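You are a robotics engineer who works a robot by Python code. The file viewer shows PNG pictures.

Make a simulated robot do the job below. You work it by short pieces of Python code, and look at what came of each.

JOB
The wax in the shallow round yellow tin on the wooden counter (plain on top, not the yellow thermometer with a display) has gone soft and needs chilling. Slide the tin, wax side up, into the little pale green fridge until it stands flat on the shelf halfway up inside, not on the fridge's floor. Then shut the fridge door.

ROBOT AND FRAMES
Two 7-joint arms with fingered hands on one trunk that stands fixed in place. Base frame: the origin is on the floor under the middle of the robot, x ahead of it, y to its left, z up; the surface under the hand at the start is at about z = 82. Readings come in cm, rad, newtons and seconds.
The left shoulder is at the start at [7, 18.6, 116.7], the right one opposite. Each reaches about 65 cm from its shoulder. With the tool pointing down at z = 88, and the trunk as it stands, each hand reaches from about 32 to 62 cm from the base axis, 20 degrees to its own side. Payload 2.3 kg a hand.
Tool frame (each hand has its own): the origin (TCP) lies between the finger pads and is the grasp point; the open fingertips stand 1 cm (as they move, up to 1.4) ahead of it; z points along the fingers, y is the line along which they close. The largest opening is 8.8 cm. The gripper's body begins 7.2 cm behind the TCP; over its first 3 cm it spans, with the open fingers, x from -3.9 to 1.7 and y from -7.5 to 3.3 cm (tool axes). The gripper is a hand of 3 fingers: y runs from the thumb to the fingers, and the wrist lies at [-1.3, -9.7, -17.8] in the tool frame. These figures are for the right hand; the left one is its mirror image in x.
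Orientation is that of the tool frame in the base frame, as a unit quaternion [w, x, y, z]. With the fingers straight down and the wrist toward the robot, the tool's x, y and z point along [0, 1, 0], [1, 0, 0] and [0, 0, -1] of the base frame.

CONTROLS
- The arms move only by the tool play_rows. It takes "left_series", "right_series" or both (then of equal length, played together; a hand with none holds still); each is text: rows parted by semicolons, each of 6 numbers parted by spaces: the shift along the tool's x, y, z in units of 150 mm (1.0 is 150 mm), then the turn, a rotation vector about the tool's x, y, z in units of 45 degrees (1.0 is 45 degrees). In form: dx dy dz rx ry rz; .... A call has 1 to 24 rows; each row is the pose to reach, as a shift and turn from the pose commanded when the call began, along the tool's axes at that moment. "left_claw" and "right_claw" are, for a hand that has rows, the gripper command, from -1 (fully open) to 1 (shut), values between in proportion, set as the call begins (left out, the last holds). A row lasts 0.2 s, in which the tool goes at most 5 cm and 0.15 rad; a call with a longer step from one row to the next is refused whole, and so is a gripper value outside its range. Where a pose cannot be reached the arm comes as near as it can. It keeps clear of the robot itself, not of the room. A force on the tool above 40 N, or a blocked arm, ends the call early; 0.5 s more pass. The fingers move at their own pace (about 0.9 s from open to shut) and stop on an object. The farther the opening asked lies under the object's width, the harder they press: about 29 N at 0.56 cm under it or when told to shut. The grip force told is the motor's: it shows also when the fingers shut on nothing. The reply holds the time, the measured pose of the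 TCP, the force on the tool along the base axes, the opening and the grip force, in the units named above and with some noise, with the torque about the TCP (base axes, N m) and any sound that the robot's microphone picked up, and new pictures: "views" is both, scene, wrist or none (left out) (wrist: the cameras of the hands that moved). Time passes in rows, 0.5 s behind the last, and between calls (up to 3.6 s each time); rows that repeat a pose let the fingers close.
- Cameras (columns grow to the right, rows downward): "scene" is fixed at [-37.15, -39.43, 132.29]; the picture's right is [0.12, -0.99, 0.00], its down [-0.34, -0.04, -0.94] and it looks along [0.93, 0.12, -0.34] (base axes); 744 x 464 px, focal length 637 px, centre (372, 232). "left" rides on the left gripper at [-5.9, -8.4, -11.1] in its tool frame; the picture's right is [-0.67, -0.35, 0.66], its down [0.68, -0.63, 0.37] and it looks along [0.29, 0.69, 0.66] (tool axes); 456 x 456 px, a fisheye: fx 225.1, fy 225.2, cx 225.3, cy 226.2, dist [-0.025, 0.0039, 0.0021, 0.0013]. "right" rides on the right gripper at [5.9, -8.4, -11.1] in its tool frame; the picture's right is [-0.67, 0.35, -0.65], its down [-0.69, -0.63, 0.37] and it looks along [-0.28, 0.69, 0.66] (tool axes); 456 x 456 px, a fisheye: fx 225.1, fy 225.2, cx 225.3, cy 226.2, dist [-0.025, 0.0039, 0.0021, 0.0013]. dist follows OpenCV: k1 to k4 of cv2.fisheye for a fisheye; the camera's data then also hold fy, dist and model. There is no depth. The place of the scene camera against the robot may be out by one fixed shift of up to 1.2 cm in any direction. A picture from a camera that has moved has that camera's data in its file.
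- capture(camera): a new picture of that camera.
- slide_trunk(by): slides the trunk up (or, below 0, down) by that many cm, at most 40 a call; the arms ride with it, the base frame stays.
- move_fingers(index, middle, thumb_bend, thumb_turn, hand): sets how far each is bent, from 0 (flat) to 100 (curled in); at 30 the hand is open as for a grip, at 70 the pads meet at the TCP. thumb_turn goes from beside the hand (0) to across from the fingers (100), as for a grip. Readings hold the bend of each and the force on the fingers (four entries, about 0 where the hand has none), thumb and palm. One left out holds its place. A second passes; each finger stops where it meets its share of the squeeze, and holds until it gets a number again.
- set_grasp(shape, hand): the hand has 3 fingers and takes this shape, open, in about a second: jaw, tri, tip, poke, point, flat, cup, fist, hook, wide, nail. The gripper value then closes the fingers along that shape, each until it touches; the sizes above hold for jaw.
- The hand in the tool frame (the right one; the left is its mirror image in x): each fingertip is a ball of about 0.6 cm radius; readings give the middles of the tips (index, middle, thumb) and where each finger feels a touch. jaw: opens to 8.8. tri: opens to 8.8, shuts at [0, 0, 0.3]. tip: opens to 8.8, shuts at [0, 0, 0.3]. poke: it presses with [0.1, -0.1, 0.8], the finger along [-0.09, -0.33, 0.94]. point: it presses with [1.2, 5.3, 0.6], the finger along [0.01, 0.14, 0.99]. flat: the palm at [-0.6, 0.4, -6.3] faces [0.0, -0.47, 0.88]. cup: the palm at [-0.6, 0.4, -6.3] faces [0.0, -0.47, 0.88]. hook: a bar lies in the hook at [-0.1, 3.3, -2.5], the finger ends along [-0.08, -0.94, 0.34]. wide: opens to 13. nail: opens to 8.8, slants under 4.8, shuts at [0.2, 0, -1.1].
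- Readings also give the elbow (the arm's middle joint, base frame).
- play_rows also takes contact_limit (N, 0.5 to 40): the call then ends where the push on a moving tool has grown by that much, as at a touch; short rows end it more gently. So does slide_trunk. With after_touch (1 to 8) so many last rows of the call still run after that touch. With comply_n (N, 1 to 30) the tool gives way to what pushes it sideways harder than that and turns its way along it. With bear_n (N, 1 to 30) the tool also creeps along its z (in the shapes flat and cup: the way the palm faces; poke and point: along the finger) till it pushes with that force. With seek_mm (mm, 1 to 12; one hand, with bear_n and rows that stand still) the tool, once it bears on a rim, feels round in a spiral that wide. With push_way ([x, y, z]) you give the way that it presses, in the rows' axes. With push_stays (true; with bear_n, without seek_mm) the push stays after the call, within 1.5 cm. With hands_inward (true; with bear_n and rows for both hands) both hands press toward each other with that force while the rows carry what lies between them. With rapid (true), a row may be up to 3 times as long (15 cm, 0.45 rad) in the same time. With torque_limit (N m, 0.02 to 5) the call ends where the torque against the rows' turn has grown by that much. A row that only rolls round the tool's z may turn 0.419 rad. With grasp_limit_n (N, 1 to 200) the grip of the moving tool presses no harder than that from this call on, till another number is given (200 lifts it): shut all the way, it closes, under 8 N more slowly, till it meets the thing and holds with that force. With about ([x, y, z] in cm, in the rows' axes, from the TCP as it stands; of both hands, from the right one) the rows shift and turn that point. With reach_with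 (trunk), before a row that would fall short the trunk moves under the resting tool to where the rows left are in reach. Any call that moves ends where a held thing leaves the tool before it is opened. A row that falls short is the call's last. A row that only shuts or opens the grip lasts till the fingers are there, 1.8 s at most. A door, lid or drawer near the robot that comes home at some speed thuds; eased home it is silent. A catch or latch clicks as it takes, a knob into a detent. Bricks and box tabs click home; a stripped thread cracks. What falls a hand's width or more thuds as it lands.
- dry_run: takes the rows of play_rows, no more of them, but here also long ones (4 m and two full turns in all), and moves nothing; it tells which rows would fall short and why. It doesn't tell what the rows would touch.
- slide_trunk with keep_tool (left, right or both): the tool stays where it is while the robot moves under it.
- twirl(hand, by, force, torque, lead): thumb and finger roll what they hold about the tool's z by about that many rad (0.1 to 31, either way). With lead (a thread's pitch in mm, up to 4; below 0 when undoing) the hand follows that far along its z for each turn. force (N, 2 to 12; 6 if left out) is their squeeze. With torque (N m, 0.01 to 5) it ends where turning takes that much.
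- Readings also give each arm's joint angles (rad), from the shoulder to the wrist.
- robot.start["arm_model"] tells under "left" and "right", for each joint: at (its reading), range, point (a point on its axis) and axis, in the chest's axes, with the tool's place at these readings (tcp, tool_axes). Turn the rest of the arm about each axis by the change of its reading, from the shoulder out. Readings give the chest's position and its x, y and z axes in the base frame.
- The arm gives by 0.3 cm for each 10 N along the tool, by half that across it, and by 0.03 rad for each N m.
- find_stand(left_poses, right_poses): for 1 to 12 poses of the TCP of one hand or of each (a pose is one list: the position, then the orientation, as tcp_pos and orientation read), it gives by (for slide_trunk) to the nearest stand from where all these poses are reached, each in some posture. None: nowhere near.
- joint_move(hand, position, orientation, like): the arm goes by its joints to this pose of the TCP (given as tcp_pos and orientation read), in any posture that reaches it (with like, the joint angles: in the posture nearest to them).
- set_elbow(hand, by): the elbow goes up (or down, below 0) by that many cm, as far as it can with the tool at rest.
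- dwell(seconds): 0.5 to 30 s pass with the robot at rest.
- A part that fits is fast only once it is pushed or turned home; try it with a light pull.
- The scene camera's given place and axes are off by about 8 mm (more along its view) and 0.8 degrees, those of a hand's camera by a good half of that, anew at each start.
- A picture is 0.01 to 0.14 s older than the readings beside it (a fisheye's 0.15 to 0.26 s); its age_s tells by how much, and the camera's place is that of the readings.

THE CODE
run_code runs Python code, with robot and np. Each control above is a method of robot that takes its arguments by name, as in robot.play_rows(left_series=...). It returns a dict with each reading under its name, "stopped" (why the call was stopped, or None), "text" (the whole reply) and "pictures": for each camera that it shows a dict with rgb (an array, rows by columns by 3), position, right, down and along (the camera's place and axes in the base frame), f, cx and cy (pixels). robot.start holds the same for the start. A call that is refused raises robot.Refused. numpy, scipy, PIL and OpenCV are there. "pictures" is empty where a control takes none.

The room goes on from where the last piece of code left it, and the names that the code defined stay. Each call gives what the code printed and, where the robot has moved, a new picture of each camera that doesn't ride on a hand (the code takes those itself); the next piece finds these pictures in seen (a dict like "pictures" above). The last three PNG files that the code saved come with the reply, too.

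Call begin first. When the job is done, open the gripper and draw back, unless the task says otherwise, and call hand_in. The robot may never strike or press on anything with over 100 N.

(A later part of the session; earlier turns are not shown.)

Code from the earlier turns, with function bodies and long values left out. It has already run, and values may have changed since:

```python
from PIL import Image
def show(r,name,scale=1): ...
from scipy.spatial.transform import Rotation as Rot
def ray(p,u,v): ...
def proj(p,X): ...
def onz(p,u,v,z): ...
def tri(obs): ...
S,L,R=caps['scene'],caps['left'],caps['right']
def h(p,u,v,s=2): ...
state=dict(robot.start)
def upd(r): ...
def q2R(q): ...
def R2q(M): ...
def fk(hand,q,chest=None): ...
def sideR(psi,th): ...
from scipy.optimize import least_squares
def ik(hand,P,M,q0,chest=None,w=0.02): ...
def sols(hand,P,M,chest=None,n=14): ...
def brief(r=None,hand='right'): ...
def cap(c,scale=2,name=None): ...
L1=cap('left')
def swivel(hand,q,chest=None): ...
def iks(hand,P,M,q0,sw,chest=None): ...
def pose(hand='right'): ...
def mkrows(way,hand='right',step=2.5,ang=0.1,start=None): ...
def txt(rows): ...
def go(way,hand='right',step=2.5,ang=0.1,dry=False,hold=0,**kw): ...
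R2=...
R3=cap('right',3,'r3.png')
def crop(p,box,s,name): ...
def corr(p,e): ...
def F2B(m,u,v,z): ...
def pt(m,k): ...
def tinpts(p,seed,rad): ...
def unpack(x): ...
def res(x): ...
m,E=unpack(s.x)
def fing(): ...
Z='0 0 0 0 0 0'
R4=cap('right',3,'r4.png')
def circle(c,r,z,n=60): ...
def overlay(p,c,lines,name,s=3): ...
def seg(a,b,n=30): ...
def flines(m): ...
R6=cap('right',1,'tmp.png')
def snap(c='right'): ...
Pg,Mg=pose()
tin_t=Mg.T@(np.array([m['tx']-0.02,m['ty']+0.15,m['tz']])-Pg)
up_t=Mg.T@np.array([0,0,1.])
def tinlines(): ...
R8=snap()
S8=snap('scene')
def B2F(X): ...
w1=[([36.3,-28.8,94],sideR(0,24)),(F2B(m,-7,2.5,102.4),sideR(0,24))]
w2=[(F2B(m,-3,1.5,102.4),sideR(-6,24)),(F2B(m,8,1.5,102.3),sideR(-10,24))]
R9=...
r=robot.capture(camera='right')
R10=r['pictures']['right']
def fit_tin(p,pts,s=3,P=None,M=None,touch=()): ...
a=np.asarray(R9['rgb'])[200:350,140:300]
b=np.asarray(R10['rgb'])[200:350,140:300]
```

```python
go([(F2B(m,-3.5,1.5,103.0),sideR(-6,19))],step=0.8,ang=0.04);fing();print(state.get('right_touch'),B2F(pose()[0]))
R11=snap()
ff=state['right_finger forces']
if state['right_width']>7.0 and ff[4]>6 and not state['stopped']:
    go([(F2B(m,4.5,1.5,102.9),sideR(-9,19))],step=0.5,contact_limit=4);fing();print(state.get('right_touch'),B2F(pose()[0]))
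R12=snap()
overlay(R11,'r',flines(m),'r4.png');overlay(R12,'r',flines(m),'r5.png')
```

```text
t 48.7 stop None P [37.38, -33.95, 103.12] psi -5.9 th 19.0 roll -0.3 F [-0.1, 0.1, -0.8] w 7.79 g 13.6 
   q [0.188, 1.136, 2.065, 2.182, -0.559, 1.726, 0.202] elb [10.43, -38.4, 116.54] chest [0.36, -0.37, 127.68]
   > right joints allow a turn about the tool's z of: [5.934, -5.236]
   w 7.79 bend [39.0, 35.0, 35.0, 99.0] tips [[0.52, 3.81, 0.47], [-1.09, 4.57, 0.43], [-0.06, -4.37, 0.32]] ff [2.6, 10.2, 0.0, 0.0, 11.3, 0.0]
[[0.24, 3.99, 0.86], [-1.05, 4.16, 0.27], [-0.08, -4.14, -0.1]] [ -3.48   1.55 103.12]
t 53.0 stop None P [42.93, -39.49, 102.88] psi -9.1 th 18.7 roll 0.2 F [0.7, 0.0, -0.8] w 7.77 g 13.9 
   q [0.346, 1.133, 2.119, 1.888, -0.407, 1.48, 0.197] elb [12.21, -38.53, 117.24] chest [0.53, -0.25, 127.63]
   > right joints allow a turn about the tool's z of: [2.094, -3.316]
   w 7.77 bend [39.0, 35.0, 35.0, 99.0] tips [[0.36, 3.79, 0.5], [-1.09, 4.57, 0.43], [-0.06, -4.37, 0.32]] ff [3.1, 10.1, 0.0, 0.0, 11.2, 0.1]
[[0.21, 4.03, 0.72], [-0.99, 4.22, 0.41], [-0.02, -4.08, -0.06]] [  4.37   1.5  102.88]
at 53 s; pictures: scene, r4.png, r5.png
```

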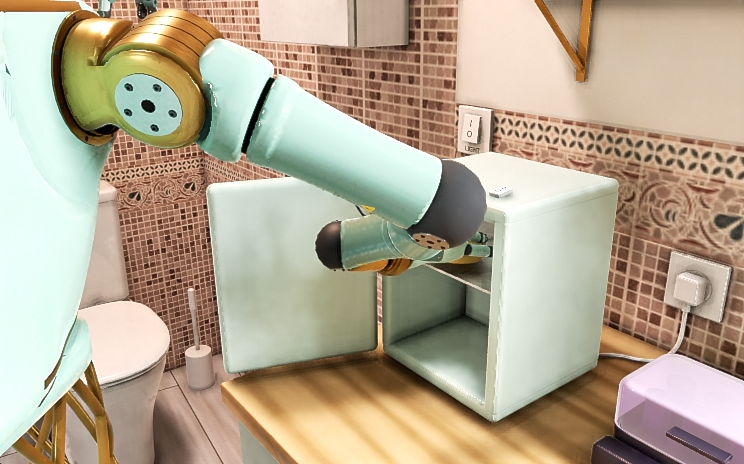

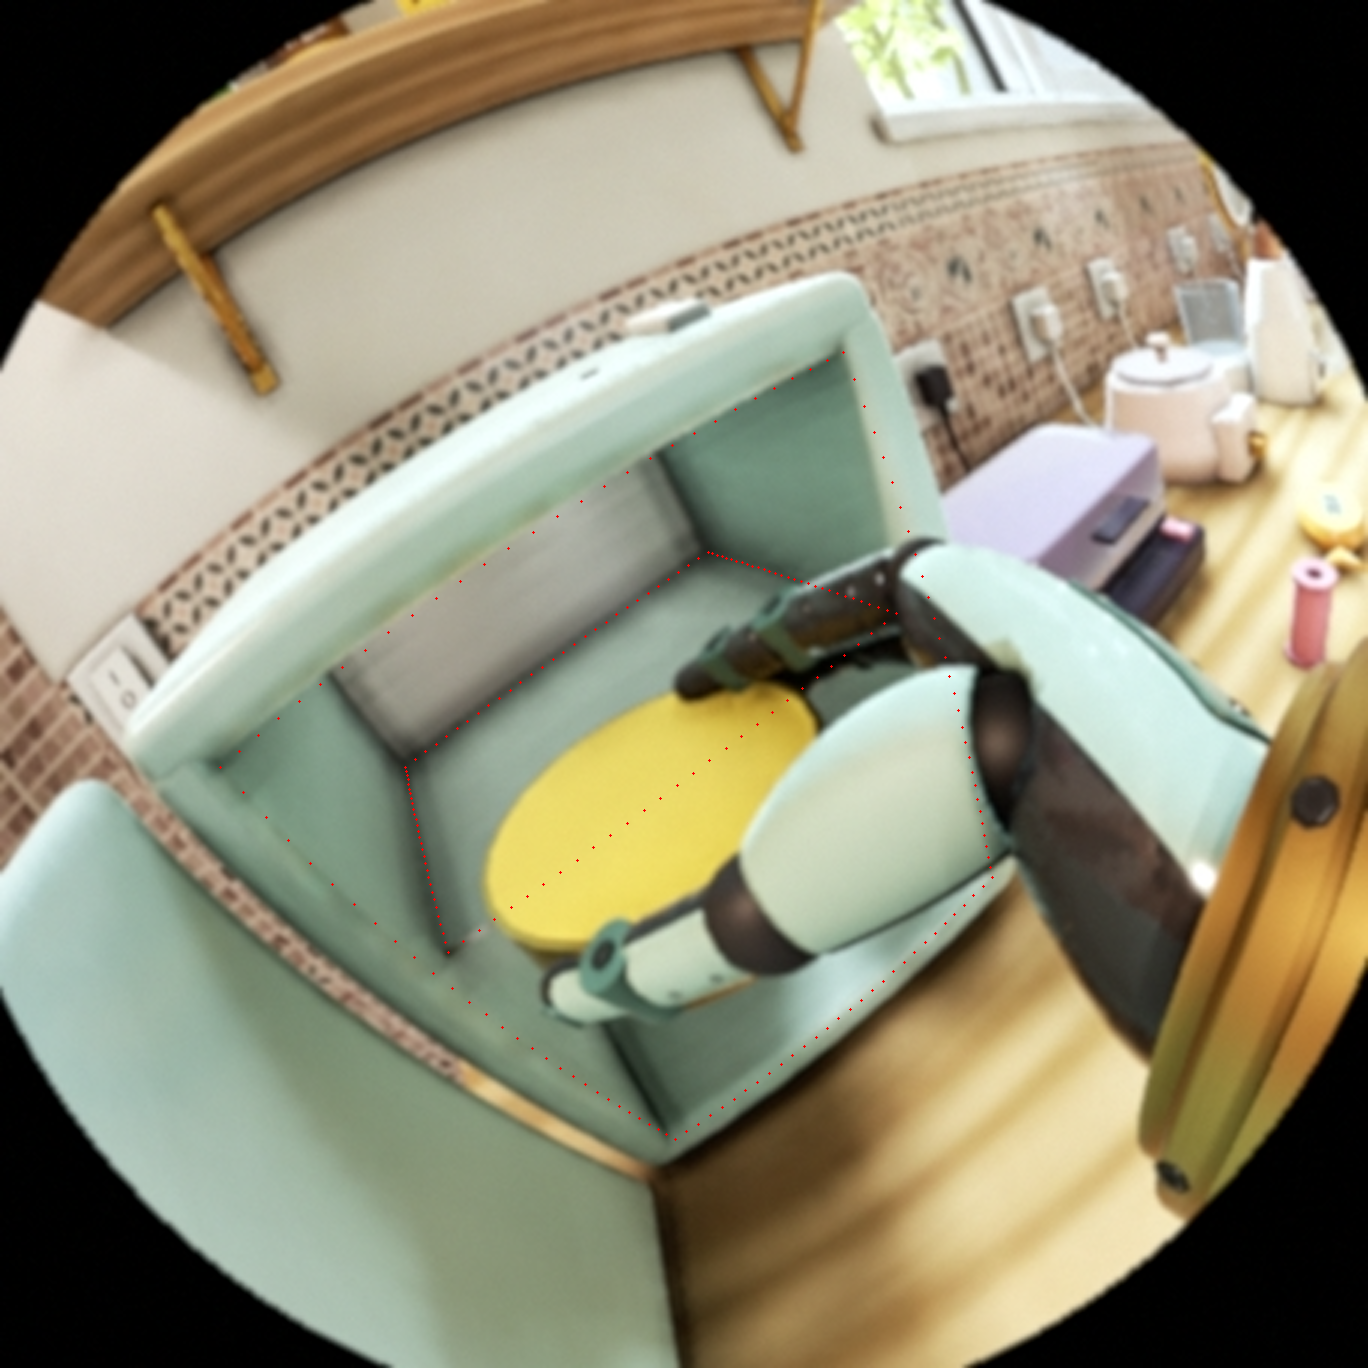

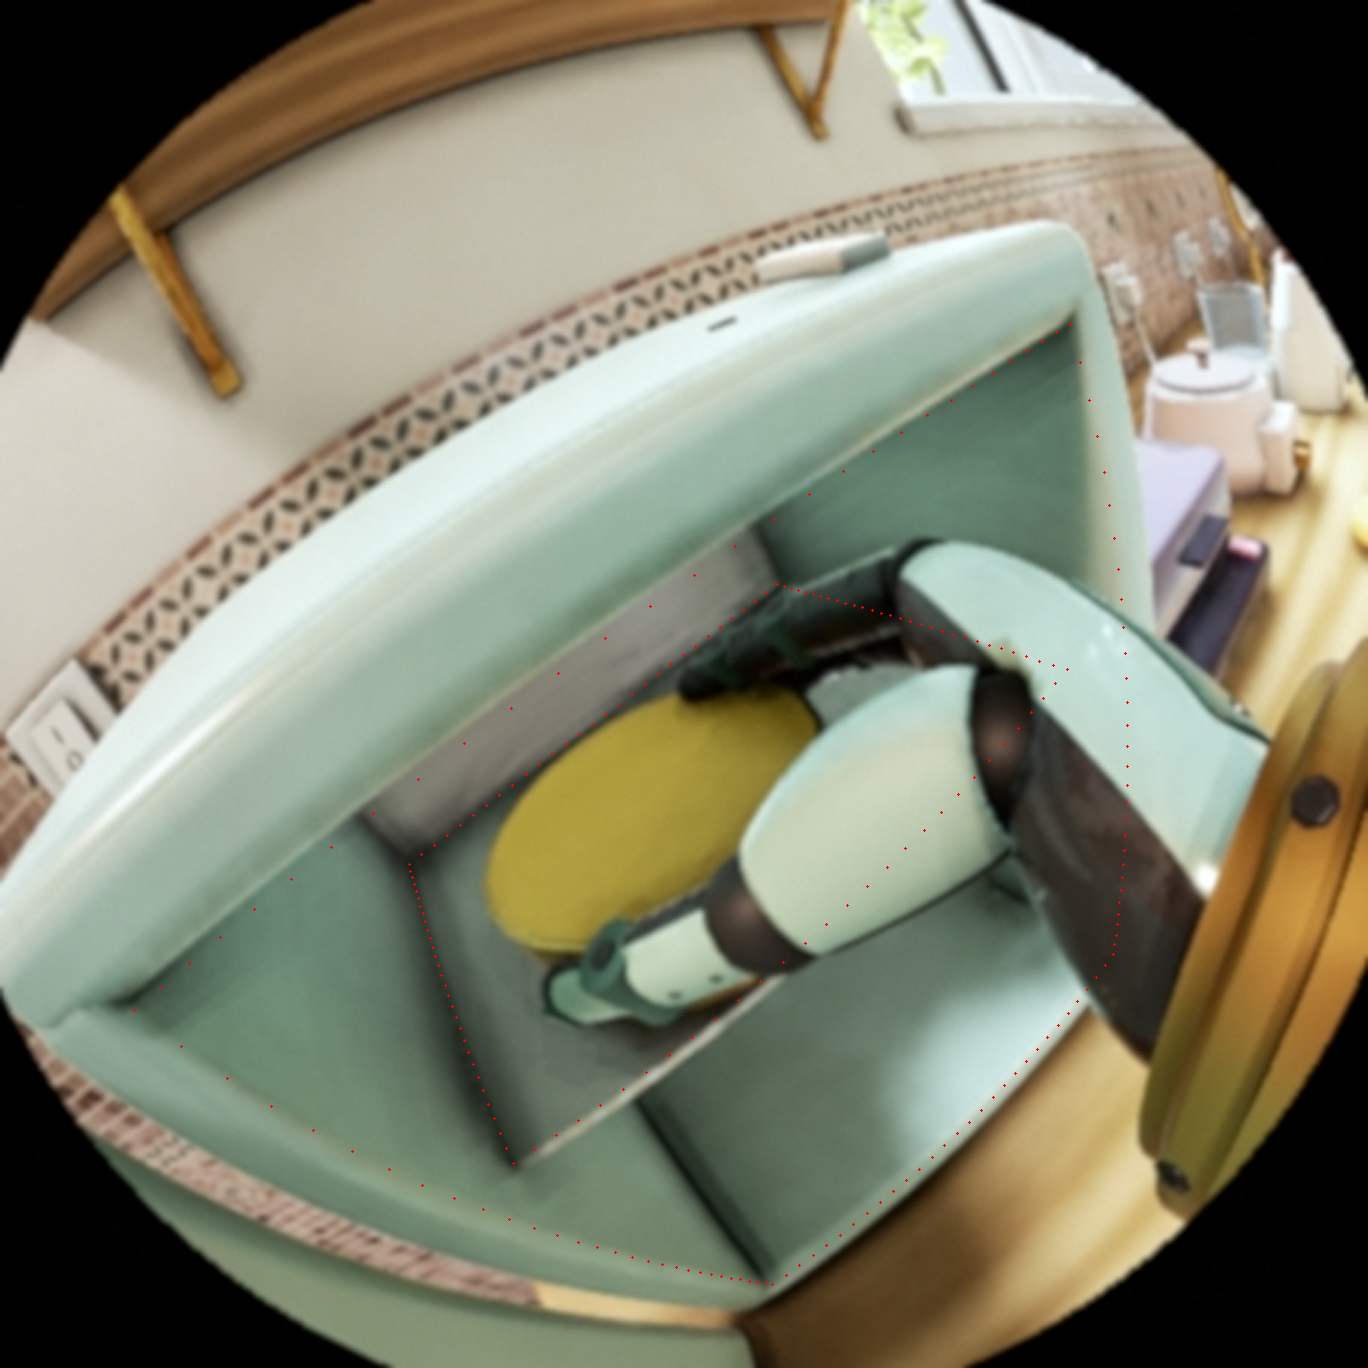

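```python
def rollR(M,deg):
    hz=M[:,2].copy();hz[2]=0;hz/=np.linalg.norm(hz)
    return Rot.from_rotvec(-hz*np.radians(deg)).as_matrix()@M   # + raises the finger side
Mp=rollR(sideR(-10,19),3)
go([(F2B(m,8.0,1.5,102.5),Mp)],step=0.4,contact_limit=4);fing();print(B2F(pose()[0]))
if not state['stopped']:
    go([(F2B(m,8.0,1.5,100.7),Mp)],step=0.12,contact_limit=3);fing();print(state.get('right_touch'),B2F(pose()[0]))
    r=upd(robot.dwell(seconds=0.6));print(state.get('right_mean force'),state['right_wrist_torque'])
R13=snap();overlay(R13,'r',flines(m),'r5.png')
```

```text
t 55.4 stop None P [45.54, -41.99, 102.47] psi -10.6 th 19.3 roll 3.1 F [1.2, -0.1, -1.8] w 7.77 g 13.9 
   q [0.387, 1.066, 2.168, 1.688, -0.417, 1.351, 0.129] elb [12.89, -37.62, 116.42] chest [0.5, -0.36, 127.85]
   > right joints allow a turn about the tool's z of: [2.967, -3.316]
   w 7.77 bend [39.0, 35.0, 35.0, 99.0] tips [[0.36, 3.79, 0.5], [-1.09, 4.57, 0.43], [-0.06, -4.37, 0.32]] ff [3.1, 10.1, 0.0, 0.1, 11.2, 0.1]
[  7.98   1.56 102.47]
t 58.2 stop stopped in row 11 (right hand): the force on the tool changed by as much as was asked; the commanded pose now lies on the row's line, as far along as the tool got P [45.51, -42.16, 101.39] psi -11.1 th 18.8 roll 3.0 F [-0.9, 0.6, -0.4] w 7.82 g 14.0 
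   q [0.389, 1.031, 2.152, 1.63, -0.443, 1.339, 0.161] elb [13.21, -36.96, 115.82] chest [0.4, -0.18, 127.8]
   > right joints allow a turn about the tool's z of: [2.967, -3.491]
   > stopped in row 11 (right hand): the force on the tool changed by as much as was asked; the commanded pose now lies on the row's line, as far along as the tool got
   w 7.82 bend [39.0, 34.0, 35.0, 99.0] tips [[0.53, 3.86, 0.53], [-1.09, 4.57, 0.43], [-0.06, -4.37, 0.32]] ff [4.4, 10.3, 0.0, 0.1, 11.3, 0.1]
[[0.24, 3.96, 0.61], [-0.93, 4.13, 0.38], [-0.12, -4.13, -0.03]] [  8.08   1.42 101.39]
[-0.02, 0.04, 0.0] [-0.08, -0.01, -0.05]
at 59 s; pictures: scene, r5.png
```

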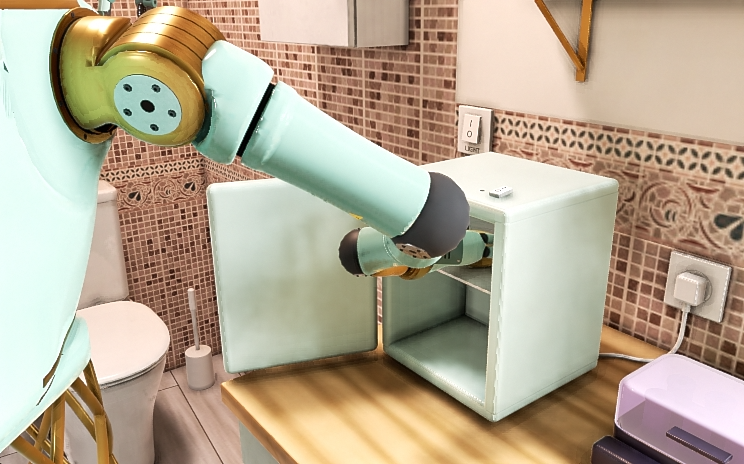

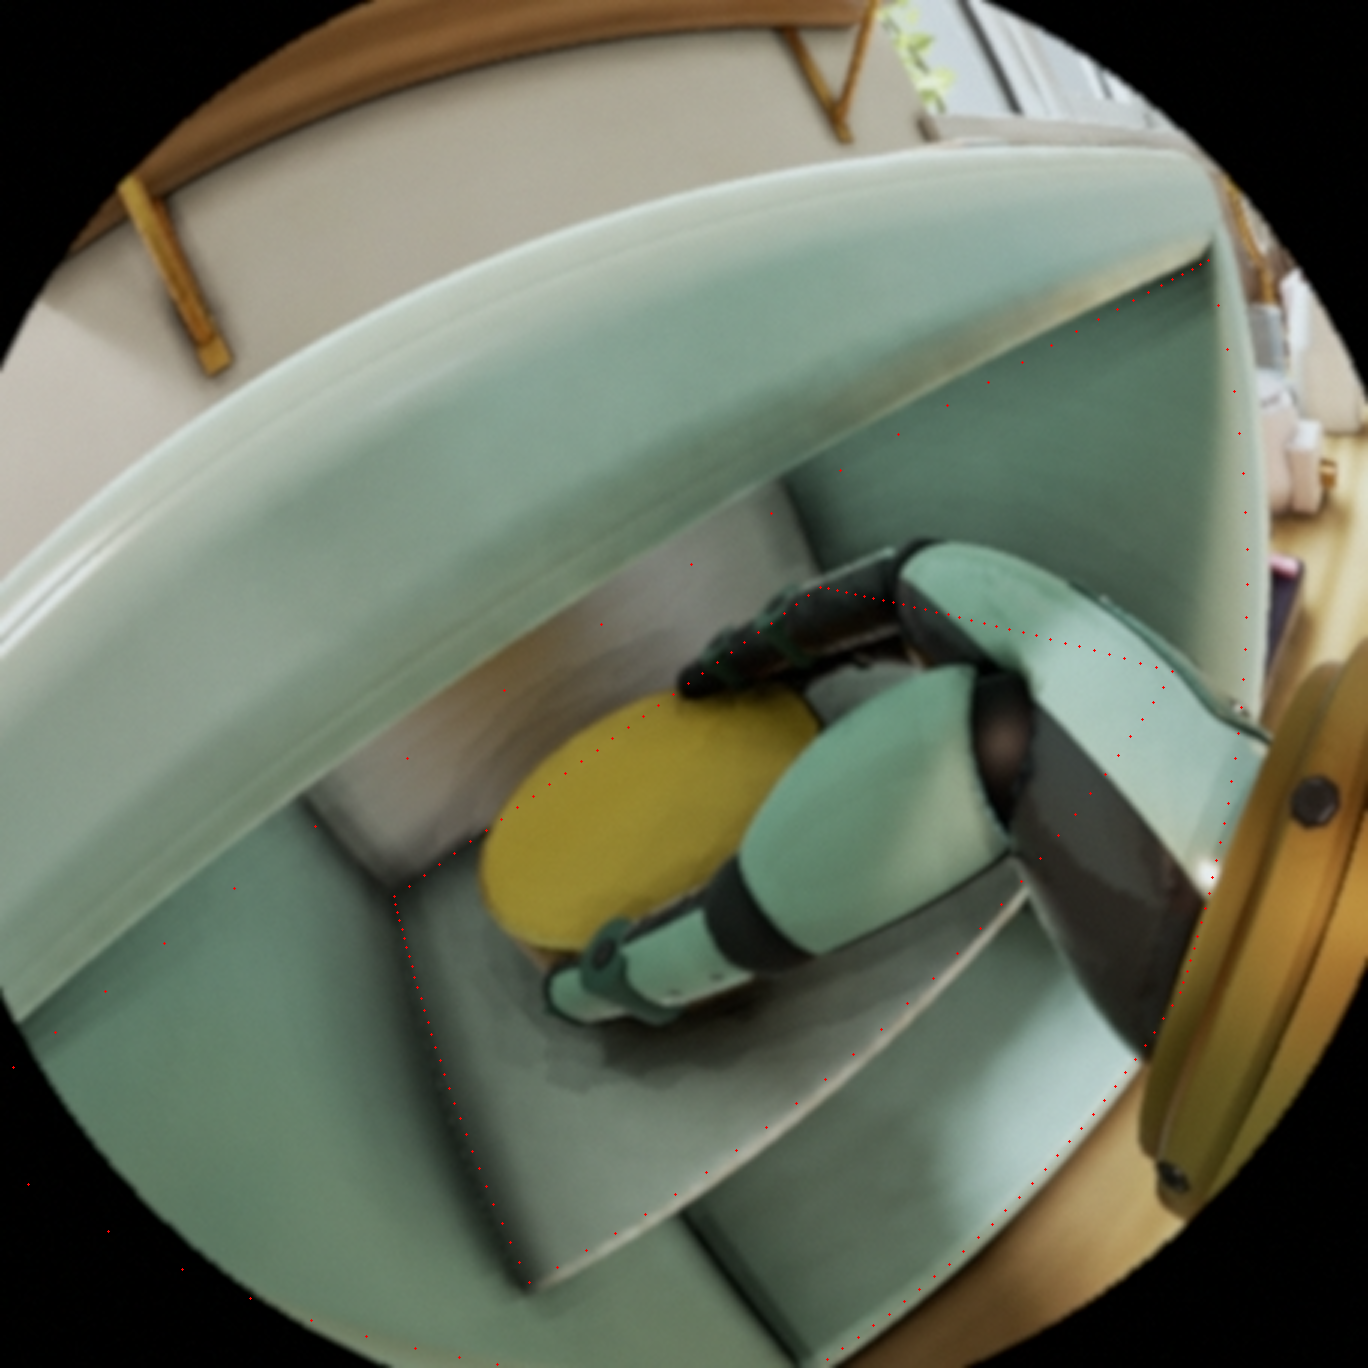

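```python
upd(robot.play_rows(right_series=';'.join([Z]*5),right_claw=-0.62));brief();fing()
R14=snap();overlay(R14,'r',flines(m),'r4.png')
if max(state['right_finger forces'])<1:
    P,M=pose();hz=M[:,2].copy();hz[2]=0;hz/=np.linalg.norm(hz)
    P1=P-1.6*hz+[0,0,0.5];f1=B2F(P1);print(f1)
    go([(P1,M),(F2B(m,0,f1[1],102.0),M)],step=0.5,contact_limit=4);fing()
    if not state['stopped']:
        go([(F2B(m,-7,1.5,102.5),sideR(-3,19))],step=1.0,hold=2);fing()
R15=snap();overlay(R15,'r',flines(m),'r5.png')
```

```text
t 60.9 stop None P [45.53, -42.17, 101.38] psi -11.1 th 19.0 roll 3.0 F [1.3, -0.1, 0.2] w 10.55 g 0.0 
   q [0.389, 1.033, 2.152, 1.634, -0.442, 1.339, 0.161] elb [13.37, -37.2, 115.87] chest [0.43, -0.21, 127.8]
   w 10.55 bend [25.0, 24.0, 1.0, 100.0] tips [[0.49, 5.79, -0.36], [-0.82, 5.9, -0.11], [0.04, -5.91, -0.34]] ff [0.1, 0.1, 0.1, 0.0, 0.1, 0.1]
[  6.77   0.54 101.88]
t 65.0 stop None P [39.19, -36.98, 102.04] psi -11.1 th 19.0 roll 3.0 F [-0.8, 0.3, -0.2] w 10.55 g 0.1 
   q [0.255, 1.096, 2.066, 1.997, -0.517, 1.674, 0.204] elb [10.99, -38.3, 116.32] chest [0.37, -0.17, 127.8]
   > right joints allow a turn about the tool's z of: [2.094, -3.665]
   w 10.55 bend [25.0, 24.0, 1.0, 100.0] tips [[0.49, 5.79, -0.36], [-0.92, 5.9, -0.18], [0.04, -5.91, -0.34]] ff [0.1, 0.0, 0.0, 0.1, 0.0, 0.0]
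t 67.2 stop None P [34.77, -31.45, 102.56] psi -3.5 th 19.2 roll 0.2 F [0.6, 1.4, -0.9] w 10.55 g 0.2 
   q [0.12, 1.103, 1.993, 2.241, -0.686, 1.799, 0.199] elb [9.21, -38.07, 115.82] chest [0.34, -0.2, 127.82]
   > right joints allow a turn about the tool's z of: [5.411, -5.061]
   w 10.55 bend [25.0, 24.0, 1.0, 100.0] tips [[0.49, 5.79, -0.36], [-0.92, 5.9, -0.18], [0.04, -5.91, -0.34]] ff [0.1, 0.1, 0.1, 0.1, 0.0, 0.0]
at 67 s; pictures: scene, r4.png, r5.png
```

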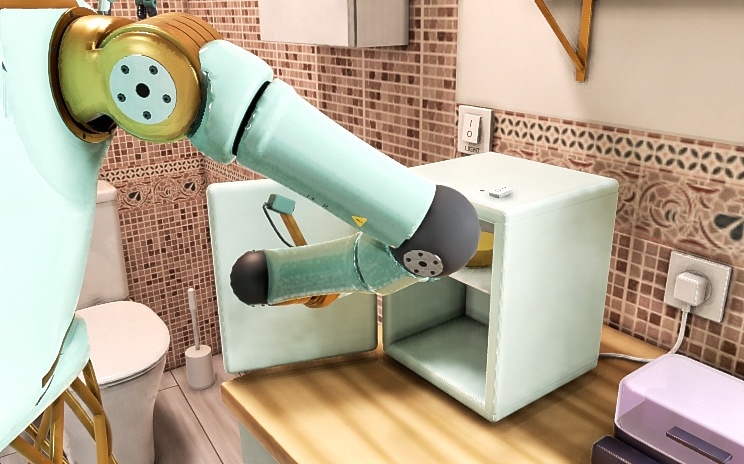

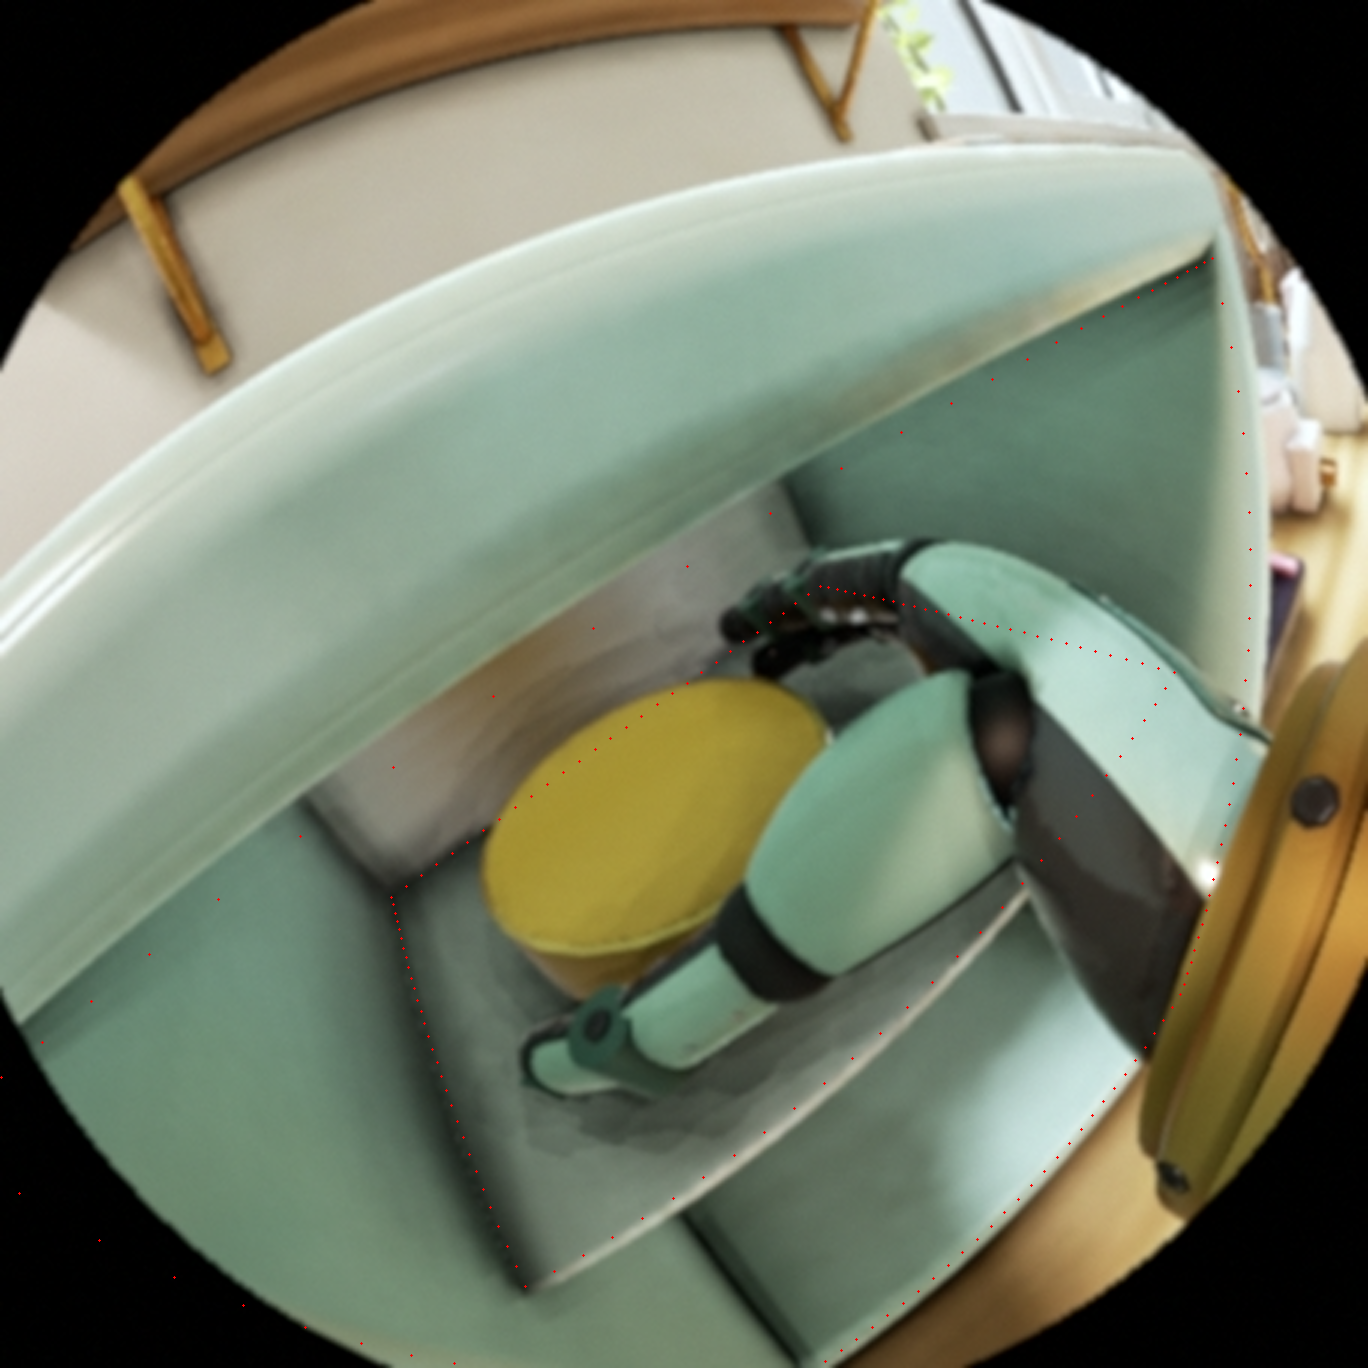

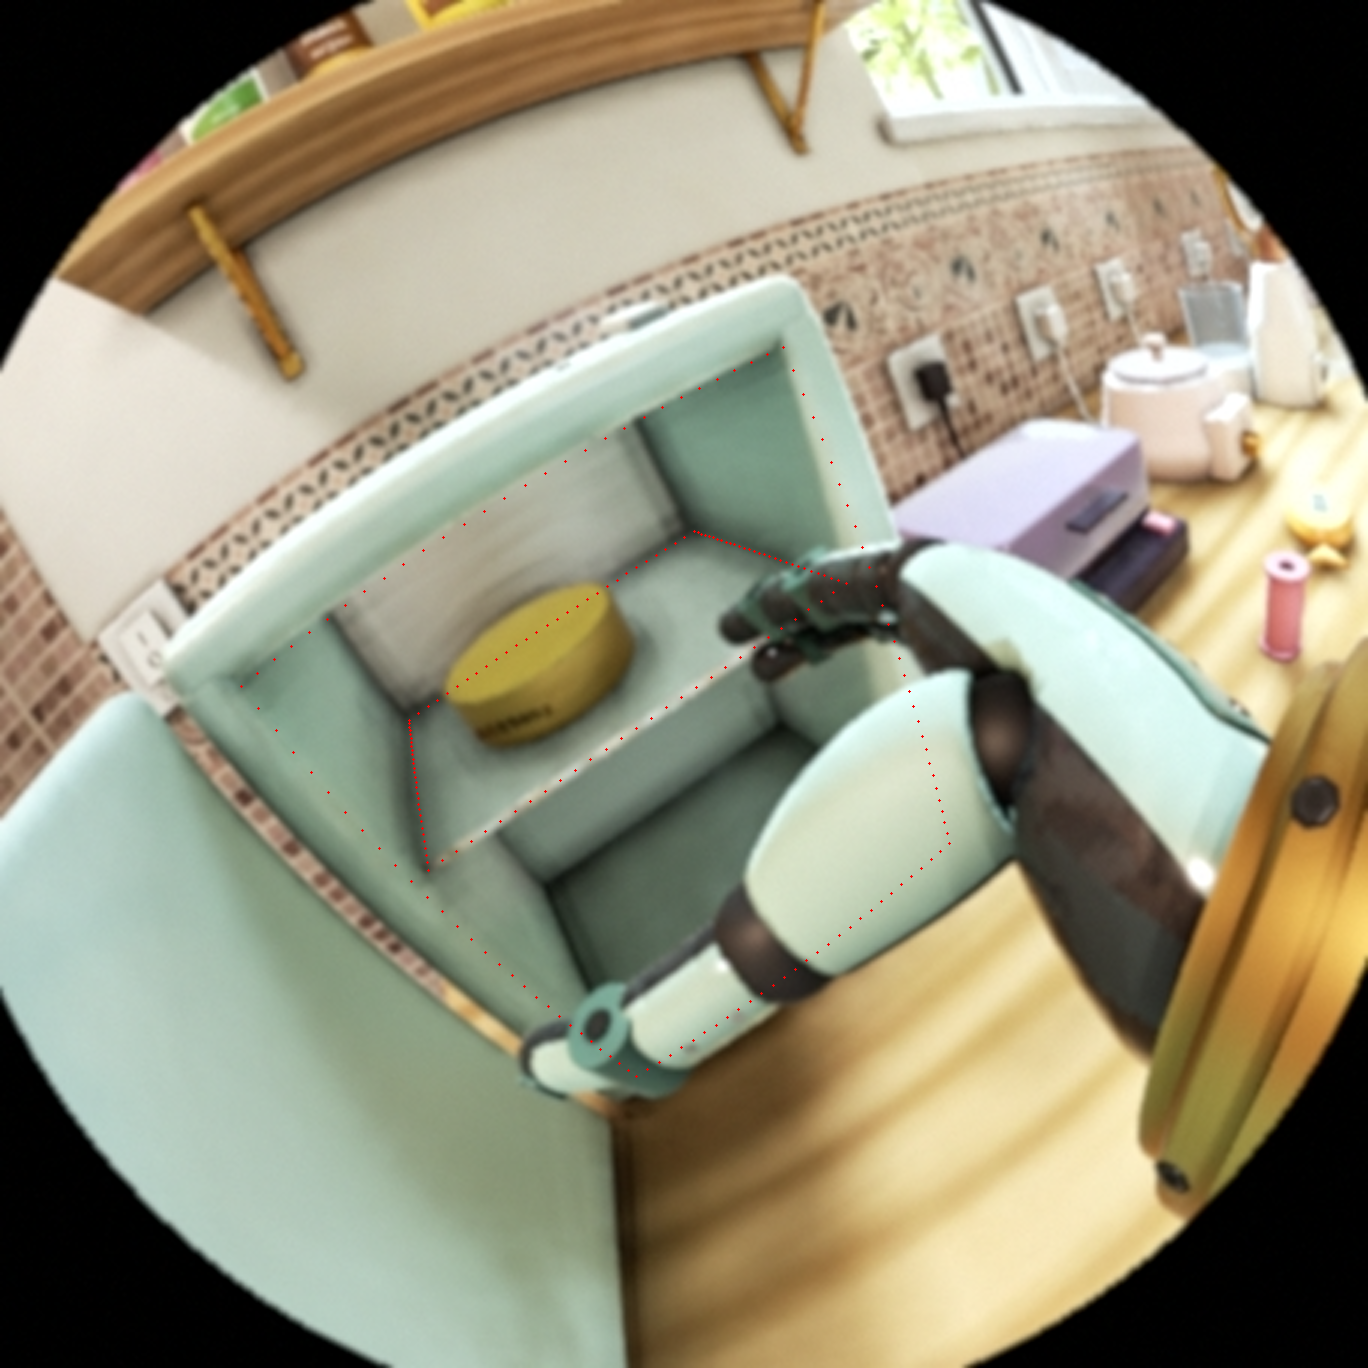

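```python
def hc(c,p,u,v,s): return (corr(p,E[c]),)+h(p,u,v,s)[1:]
S1=seen['scene']
for nm,ob in dict(bh=[hc('r',R3,510,990,3),hc('r',R2,637,1075,3),hc('r',R6,408,745,3),hc('s',S,755,697,2)],
  th=[hc('r',R3,48,382,3),hc('r',R2,190,628,3),hc('r',R15,135,693,3),hc('s',S,748,343,2)],
  tf=[hc('l',L,603,432,2),hc('l',L1,652,490,2),hc('r',R,113,175,2),hc('s',S1,209,186,1)],
  bf=[hc('s',S,455,742,2),hc('l',L,708,542,2),hc('r',R,86,372,2),hc('l',L1,716,556,2)],
  ftr=[hc('s',S,1012,428,2),hc('r',R3,748,48,3),hc('r',R15,790,280,3)],
  sw=[hc('s',S,1002,380,2),hc('r',R,460,544,2)],
  pink=[hc('r',R,290,861,2),hc('r',R15,1287,567,3),hc('r',R4,1276,412,3)]).items():
    X,e=tri(ob);print(nm,X,B2F(X),e)
# tin on shelf
pp=np.array([onz(*hc('r',R15,u,v,3),m['zs']+2.45) for u,v in [(444,680),(470,642),(520,605),(575,585),(606,594),(590,625),(540,670),(470,699)]])
f=B2F(pp);s_=least_squares(lambda x:np.hypot(f[:,0]-x[0],f[:,1]-x[1])-4.13,[8,1.5]);print('tin u,v',s_.x,s_.fun)
overlay(R15,'r',[circle(F2B(m,*s_.x,0),4.13,m['zs']+2.45),circle(F2B(m,*s_.x,0),4.13,m['zs'])],'r5.png',s=6)
Image.open('r5.png').crop((750,1000,1550,1750)).save('r5.png')
crop(L1,(300,100,456,310),6,'c1.png')
```

```text
bh [ 46.47 -28.52  83.65] [-0.81 11.8  83.65] [0.2, 0.39, 0.27, 0.25]
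th [ 47.3  -28.64 110.63] [ -0.15  12.3  110.63] [0.16, 0.3, 0.07, 0.31]
tf [ 38.41  -8.4  110.78] [-20.69  20.45 110.78] [0.35, 0.24, 0.18, 0.29]
bf [37.31 -8.8  84.01] [-21.19  19.4   84.01] [0.31, 0.23, 0.32, 0.08]
ftr [ 31.15 -45.39 110.5 ] [  0.13 -10.97 110.5 ] [0.19, 0.08, 0.26]
sw [ 36.58 -45.12 111.6 ] [  3.81  -6.97 111.6 ] [0.03, 0.03]
pink [  8.44 -57.75  88.13] [ -7.35 -35.72  88.13] [0.33, 0.23, 0.12]
tin u,v [9.72 1.9 ] [ 0.02  0.14  0.13 -0.1   0.11  0.03  0.17 -0.04]
at 67 s; pictures: r5.png, c1.png
```

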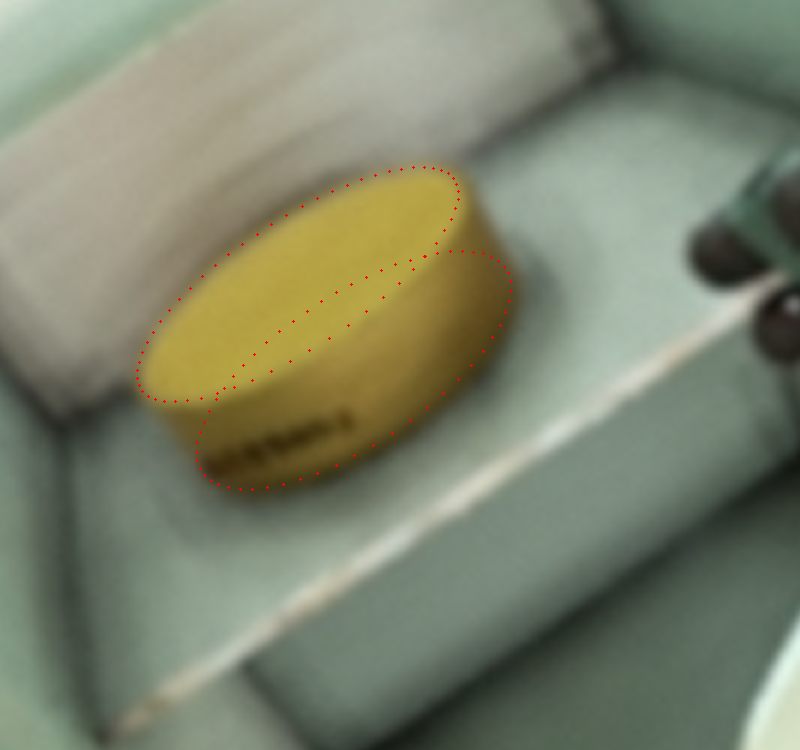

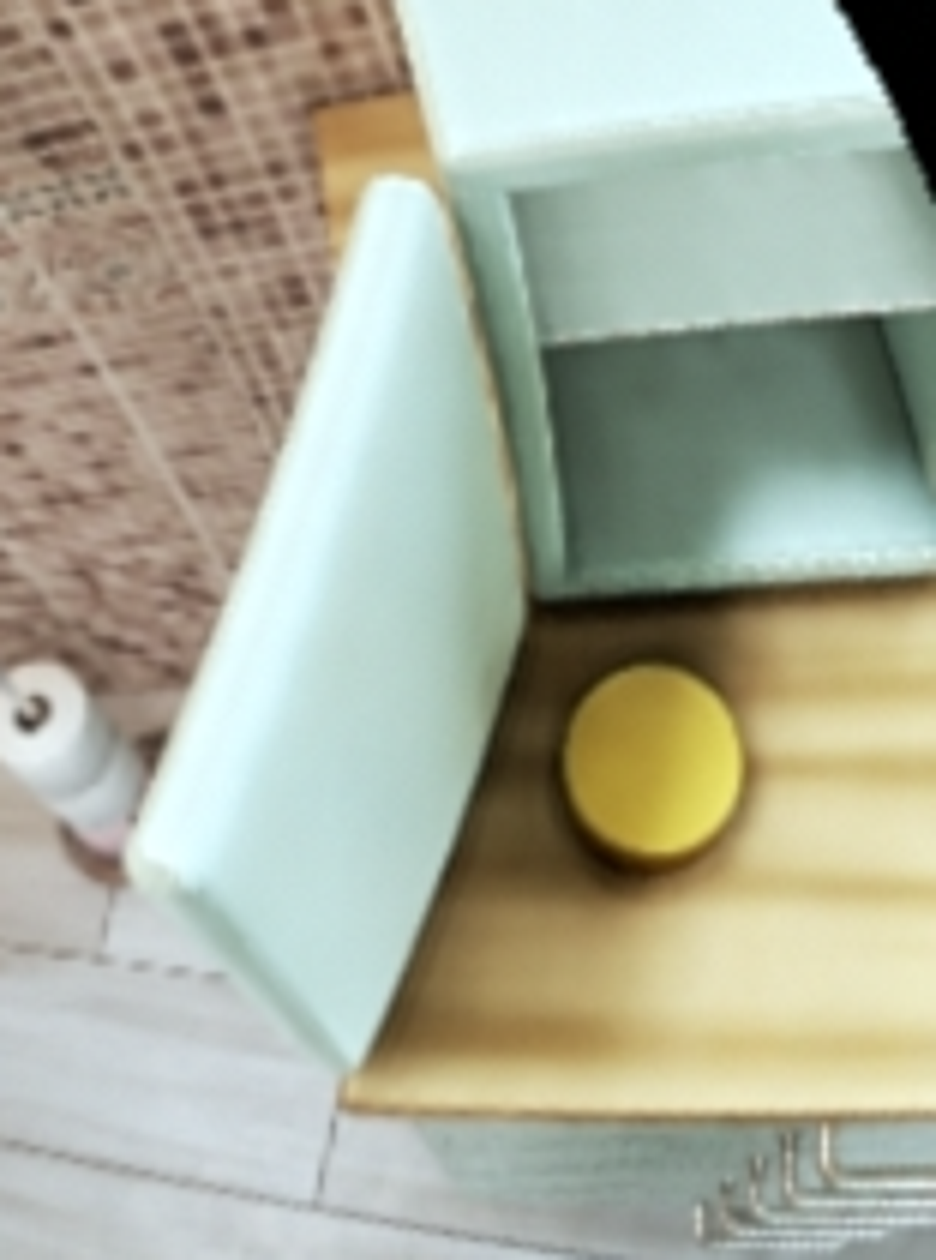

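```python
Pl,Ml=pose('left')
r=go([([36,24,132],Ml)],hand='left',dry=True)
if 'fall short' not in r['text']: go([([36,24,132],Ml)],hand='left')
Hf=np.array([-0.2,11.45]);Hb=F2B(m,*Hf,0)
def doorpt(al,r,t,z):
    a=np.radians(m['yaw']-90-al);d=np.array([np.cos(a),np.sin(a),0]);n=np.array([d[1],-d[0],0])
    return Hb+r*d+t*n+[0,0,z]
print(doorpt(110,22,0,84),doorpt(110,22,2,84),B2F(doorpt(0,22,2,84)))
K=np.array([-0.25,5.0,-0.5])
def psi_of(al): return np.interp(al,[0,45,110],[30,15,-5])
def pushpose(al,r=16,t=3.0,z=108,th=90):
    M=sideR(psi_of(al),th);return doorpt(al,r,t,z)-M@K,M
for chz in (116,121):
  for sw in (20,50,80):
    q=np.array([2.2,0.6,0,2,0,1.5,1.0])
    for al in (120,110,80,60,45,25,0):
        P,M=pushpose(al);q,e=iks('right',P,M,q,sw,[0.4,-0.2,chz]);pts=fk('right',q,[0.4,-0.2,chz])[2]
        print(chz,sw,al,P,q,round(e,2),'elb',pts[3],'wr',pts[5])
```

```text
every row is in reach
left fingertips at the last pose, as now bent (base frame): [[40.8, 23.6, 131.7], [40.9, 25.0, 131.6], [30.9, 24.1, 131.8]]
t 70.4 stop None P [35.96, 24.1, 131.97] psi 135.0 th 89.8 roll -0.2 F [0.5, 0.7, -0.2] w 8.74 g 0.1 
   q [2.548, 1.114, 1.428, 1.876, 1.754, 1.674, -2.379] elb [13.77, 38.2, 137.68] chest [0.34, -0.02, 127.69]
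   > left joints allow a turn about the tool's z of: [0.524, -2.269]
[37.24 -9.33 84.  ] [39.04 -8.47 84.  ] [ -2.2  -10.55  84.  ]
116 20 120 [ 46.    -8.02 107.5 ] [ 1.94 -0.4   0.57  0.29  2.18  1.99 -1.08] 0.23 elb [ 26.93  -8.47 121.61] wr [ 45.29   1.59 125.27]
116 20 110 [ 43.2  -8.5 107.5] [ 2.21 -0.27  0.62  0.86  2.32  1.81 -0.84] 0.0 elb [ 25.59 -11.06 127.35] wr [ 42.78   1.26 125.28]
116 20 80 [ 35.08 -12.64 107.5 ] [ 2.61 -0.    0.71  1.75  2.31  1.5  -0.64] 0.0 elb [ 20.13 -16.92 134.85] wr [ 33.1   -3.07 125.28]
116 20 60 [ 31.29 -17.3  107.5 ] [ 2.81  0.17  0.65  2.13  2.22  1.36 -0.66] 0.0 elb [ 16.16 -20.93 136.99] wr [ 28.29  -8.   125.28]
116 20 45 [ 29.59 -21.41 107.5 ] [ 2.97  0.28  0.51  2.32  2.12  1.27 -0.76] 0.0 elb [ 12.9  -23.85 137.61] wr [ 25.86 -12.39 125.28]
116 20 25 [ 29.01 -27.22 107.5 ] [ 2.97  0.81  0.52  2.44  1.76  1.59 -0.86] 0.14 elb [ 11.9  -34.36 132.01] wr [ 24.36 -18.54 125.21]
116 20 0 [ 31.01 -34.03 107.5 ] [ 2.97  1.34  0.56  2.32  1.37  1.86 -1.36] 0.25 elb [ 10.11 -40.53 122.12] wr [ 25.33 -26.03 125.25]
116 50 120 [ 46.    -8.02 107.5 ] [ 1.94 -0.35  0.84  0.35  1.94  2.01 -1.03] 0.3 elb [ 27.12  -9.11 122.04] wr [ 45.21   1.56 125.25]
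116 50 110 [ 43.2  -8.5 107.5] [ 2.05 -0.14  1.06  0.86  1.89  2.01 -0.72] 0.0 elb [ 27.44 -13.45 125.32] wr [ 42.78   1.26 125.28]
116 50 80 [ 35.08 -12.64 107.5 ] [ 2.3   0.23  1.11  1.75  2.01  1.85 -0.41] 0.0 elb [ 24.62 -21.85 130.47] wr [ 33.1   -3.07 125.28]
116 50 60 [ 31.29 -17.3  107.5 ] [ 2.47  0.46  1.04  2.13  1.99  1.77 -0.42] 0.0 elb [ 21.31 -26.91 132.  ] wr [ 28.29  -8.   125.28]
116 50 45 [ 29.59 -21.41 107.5 ] [ 2.65  0.63  0.89  2.32  1.93  1.7  -0.55] 0.0 elb [ 17.59 -30.56 132.55] wr [ 25.86 -12.39 125.28]
116 50 25 [ 29.01 -27.22 107.5 ] [ 2.97  0.83  0.52  2.44  1.75  1.6  -0.86] 0.02 elb [ 11.84 -34.66 131.73] wr [ 24.27 -18.67 125.27]
116 50 0 [ 31.01 -34.03 107.5 ] [ 2.97  1.35  0.56  2.33  1.36  1.87 -1.37] 0.14 elb [ 10.05 -40.61 121.82] wr [ 25.21 -26.14 125.26]
116 80 120 [ 46.    -8.02 107.5 ] [ 1.95 -0.31  0.94  0.44  1.86  2.01 -0.98] 0.44 elb [ 27.31  -9.88 122.54] wr [ 45.08   1.46 125.23]
116 80 110 [ 43.2  -8.5 107.5] [ 2.05 -0.13  1.08  0.88  1.88  2.01 -0.7 ] 0.11 elb [ 27.49 -13.68 125.32] wr [ 42.69   1.18 125.27]
116 80 80 [ 35.08 -12.64 107.5 ] [ 2.15  0.29  1.29  1.76  1.9   2.01 -0.34] 0.03 elb [ 26.25 -23.06 127.84] wr [ 33.1   -3.1  125.28]
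116 80 60 [ 31.29 -17.3  107.5 ] [ 2.21  0.55  1.32  2.13  1.9   2.01 -0.32] 0.02 elb [ 23.93 -28.65 127.94] wr [ 28.29  -8.02 125.28]
116 80 45 [ 29.59 -21.41 107.5 ] [ 2.29  0.77  1.28  2.32  1.84  2.01 -0.44] 0.01 elb [ 20.91 -32.96 127.38] wr [ 25.86 -12.4  125.28]
116 80 25 [ 29.01 -27.22 107.5 ] [ 2.47  1.1   1.12  2.44  1.65  2.01 -0.81] 0.0 elb [ 15.42 -38.02 124.97] wr [ 24.25 -18.69 125.28]
116 80 0 [ 31.01 -34.03 107.5 ] [ 2.97  1.36  0.57  2.33  1.35  1.88 -1.38] 0.04 elb [  9.99 -40.7  121.53] wr [ 25.1  -26.24 125.27]
121 20 120 [ 46.    -8.02 107.5 ] [ 1.92 -0.38  0.5   0.5   2.28  1.82 -0.94] 0.0 elb [ 27.35  -9.13 126.27] wr [ 45.58   1.74 125.28]
121 20 110 [ 43.2  -8.5 107.5] [ 2.13 -0.28  0.58  0.97  2.32  1.67 -0.74] 0.0 elb [ 26.39 -11.04 130.9 ] wr [ 42.78   1.26 125.28]
121 20 80 [ 35.08 -12.64 107.5 ] [ 2.5  -0.05  0.67  1.82  2.24  1.36 -0.51] 0.0 elb [ 22.14 -15.94 138.16] wr [ 33.1   -3.07 125.28]
121 20 60 [ 31.29 -17.3  107.5 ] [ 2.67  0.11  0.61  2.2   2.11  1.21 -0.48] 0.0 elb [ 19.14 -19.62 140.54] wr [ 28.29  -8.   125.28]
121 20 45 [ 29.59 -21.41 107.5 ] [ 2.8   0.22  0.47  2.4   1.96  1.11 -0.52] 0.0 elb [ 16.63 -22.48 141.54] wr [ 25.86 -12.39 125.28]
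121 20 25 [ 29.01 -27.22 107.5 ] [ 2.96  0.32  0.14  2.51  1.71  0.95 -0.71] 0.23 elb [ 13.29 -25.49 142.03] wr [ 24.58 -18.69 125.36]
121 20 0 [ 31.01 -34.03 107.5 ] [ 2.97  0.2  -0.34  2.41  1.45  0.5  -0.94] 0.05 elb [ 13.05 -23.86 142.57] wr [ 25.11 -26.26 125.24]
121 50 120 [ 46.    -8.02 107.5 ] [ 1.83 -0.28  0.98  0.5   1.79  1.94 -0.87] 0.0 elb [ 28.07 -10.3  125.31] wr [ 45.58   1.74 125.28]
121 50 110 [ 43.2  -8.5 107.5] [ 1.96 -0.12  1.02  0.97  1.89  1.89 -0.61] 0.0 elb [ 28.3  -13.96 128.48] wr [ 42.78   1.26 125.28]
121 50 80 [ 35.08 -12.64 107.5 ] [ 2.2   0.21  1.04  1.82  1.93  1.73 -0.3 ] 0.0 elb [ 26.16 -21.41 133.47] wr [ 33.1   -3.08 125.28]
121 50 60 [ 31.29 -17.3  107.5 ] [ 2.34  0.42  0.97  2.2   1.87  1.65 -0.28] 0.0 elb [ 23.51 -26.21 135.13] wr [ 28.29  -8.   125.28]
121 50 45 [ 29.59 -21.41 107.5 ] [ 2.49  0.6   0.83  2.4   1.78  1.59 -0.38] 0.0 elb [ 20.39 -29.99 135.86] wr [ 25.86 -12.39 125.28]
121 50 25 [ 29.01 -27.22 107.5 ] [ 2.8   0.78  0.43  2.51  1.58  1.46 -0.67] 0.23 elb [ 14.67 -34.02 136.24] wr [ 24.58 -18.69 125.36]
121 50 0 [ 31.01 -34.03 107.5 ] [ 2.97  1.38  0.32  2.41  1.19  1.76 -1.26] 0.21 elb [ 10.07 -40.9  125.57] wr [ 25.27 -26.07 125.24]
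121 80 120 [ 46.    -8.02 107.5 ] [ 1.78 -0.25  1.23  0.52  1.54  2.01 -0.86] 0.06 elb [ 28.39 -10.8  124.63] wr [ 45.56   1.7  125.27]
121 80 110 [ 43.2  -8.5 107.5] [ 1.86 -0.06  1.23  0.97  1.68  2.01 -0.58] 0.04 elb [ 29.   -14.9  126.78] wr [ 42.76   1.22 125.28]
121 80 80 [ 35.08 -12.64 107.5 ] [ 1.94  0.31  1.34  1.82  1.75  2.01 -0.22] 0.01 elb [ 28.17 -23.48 128.66] wr [ 33.1   -3.09 125.28]
121 80 60 [ 31.29 -17.3  107.5 ] [ 1.98  0.56  1.35  2.2   1.74  2.01 -0.2 ] 0.01 elb [ 26.08 -28.85 128.8 ] wr [ 28.29  -8.01 125.28]
121 80 45 [ 29.59 -21.41 107.5 ] [ 2.04  0.79  1.31  2.4   1.66  2.01 -0.31] 0.01 elb [ 23.12 -33.22 128.48] wr [ 25.86 -12.4  125.28]
121 80 25 [ 29.01 -27.22 107.5 ] [ 2.2   1.14  1.15  2.51  1.45  1.97 -0.7 ] 0.23 elb [ 16.91 -38.44 127.08] wr [ 24.58 -18.69 125.36]
121 80 0 [ 31.01 -34.03 107.5 ] [ 2.97  1.42  0.34  2.41  1.18  1.78 -1.28] 0.04 elb [  9.9  -41.08 124.74] wr [ 25.1  -26.24 125.27]
at 70 s; pictures: scene
```

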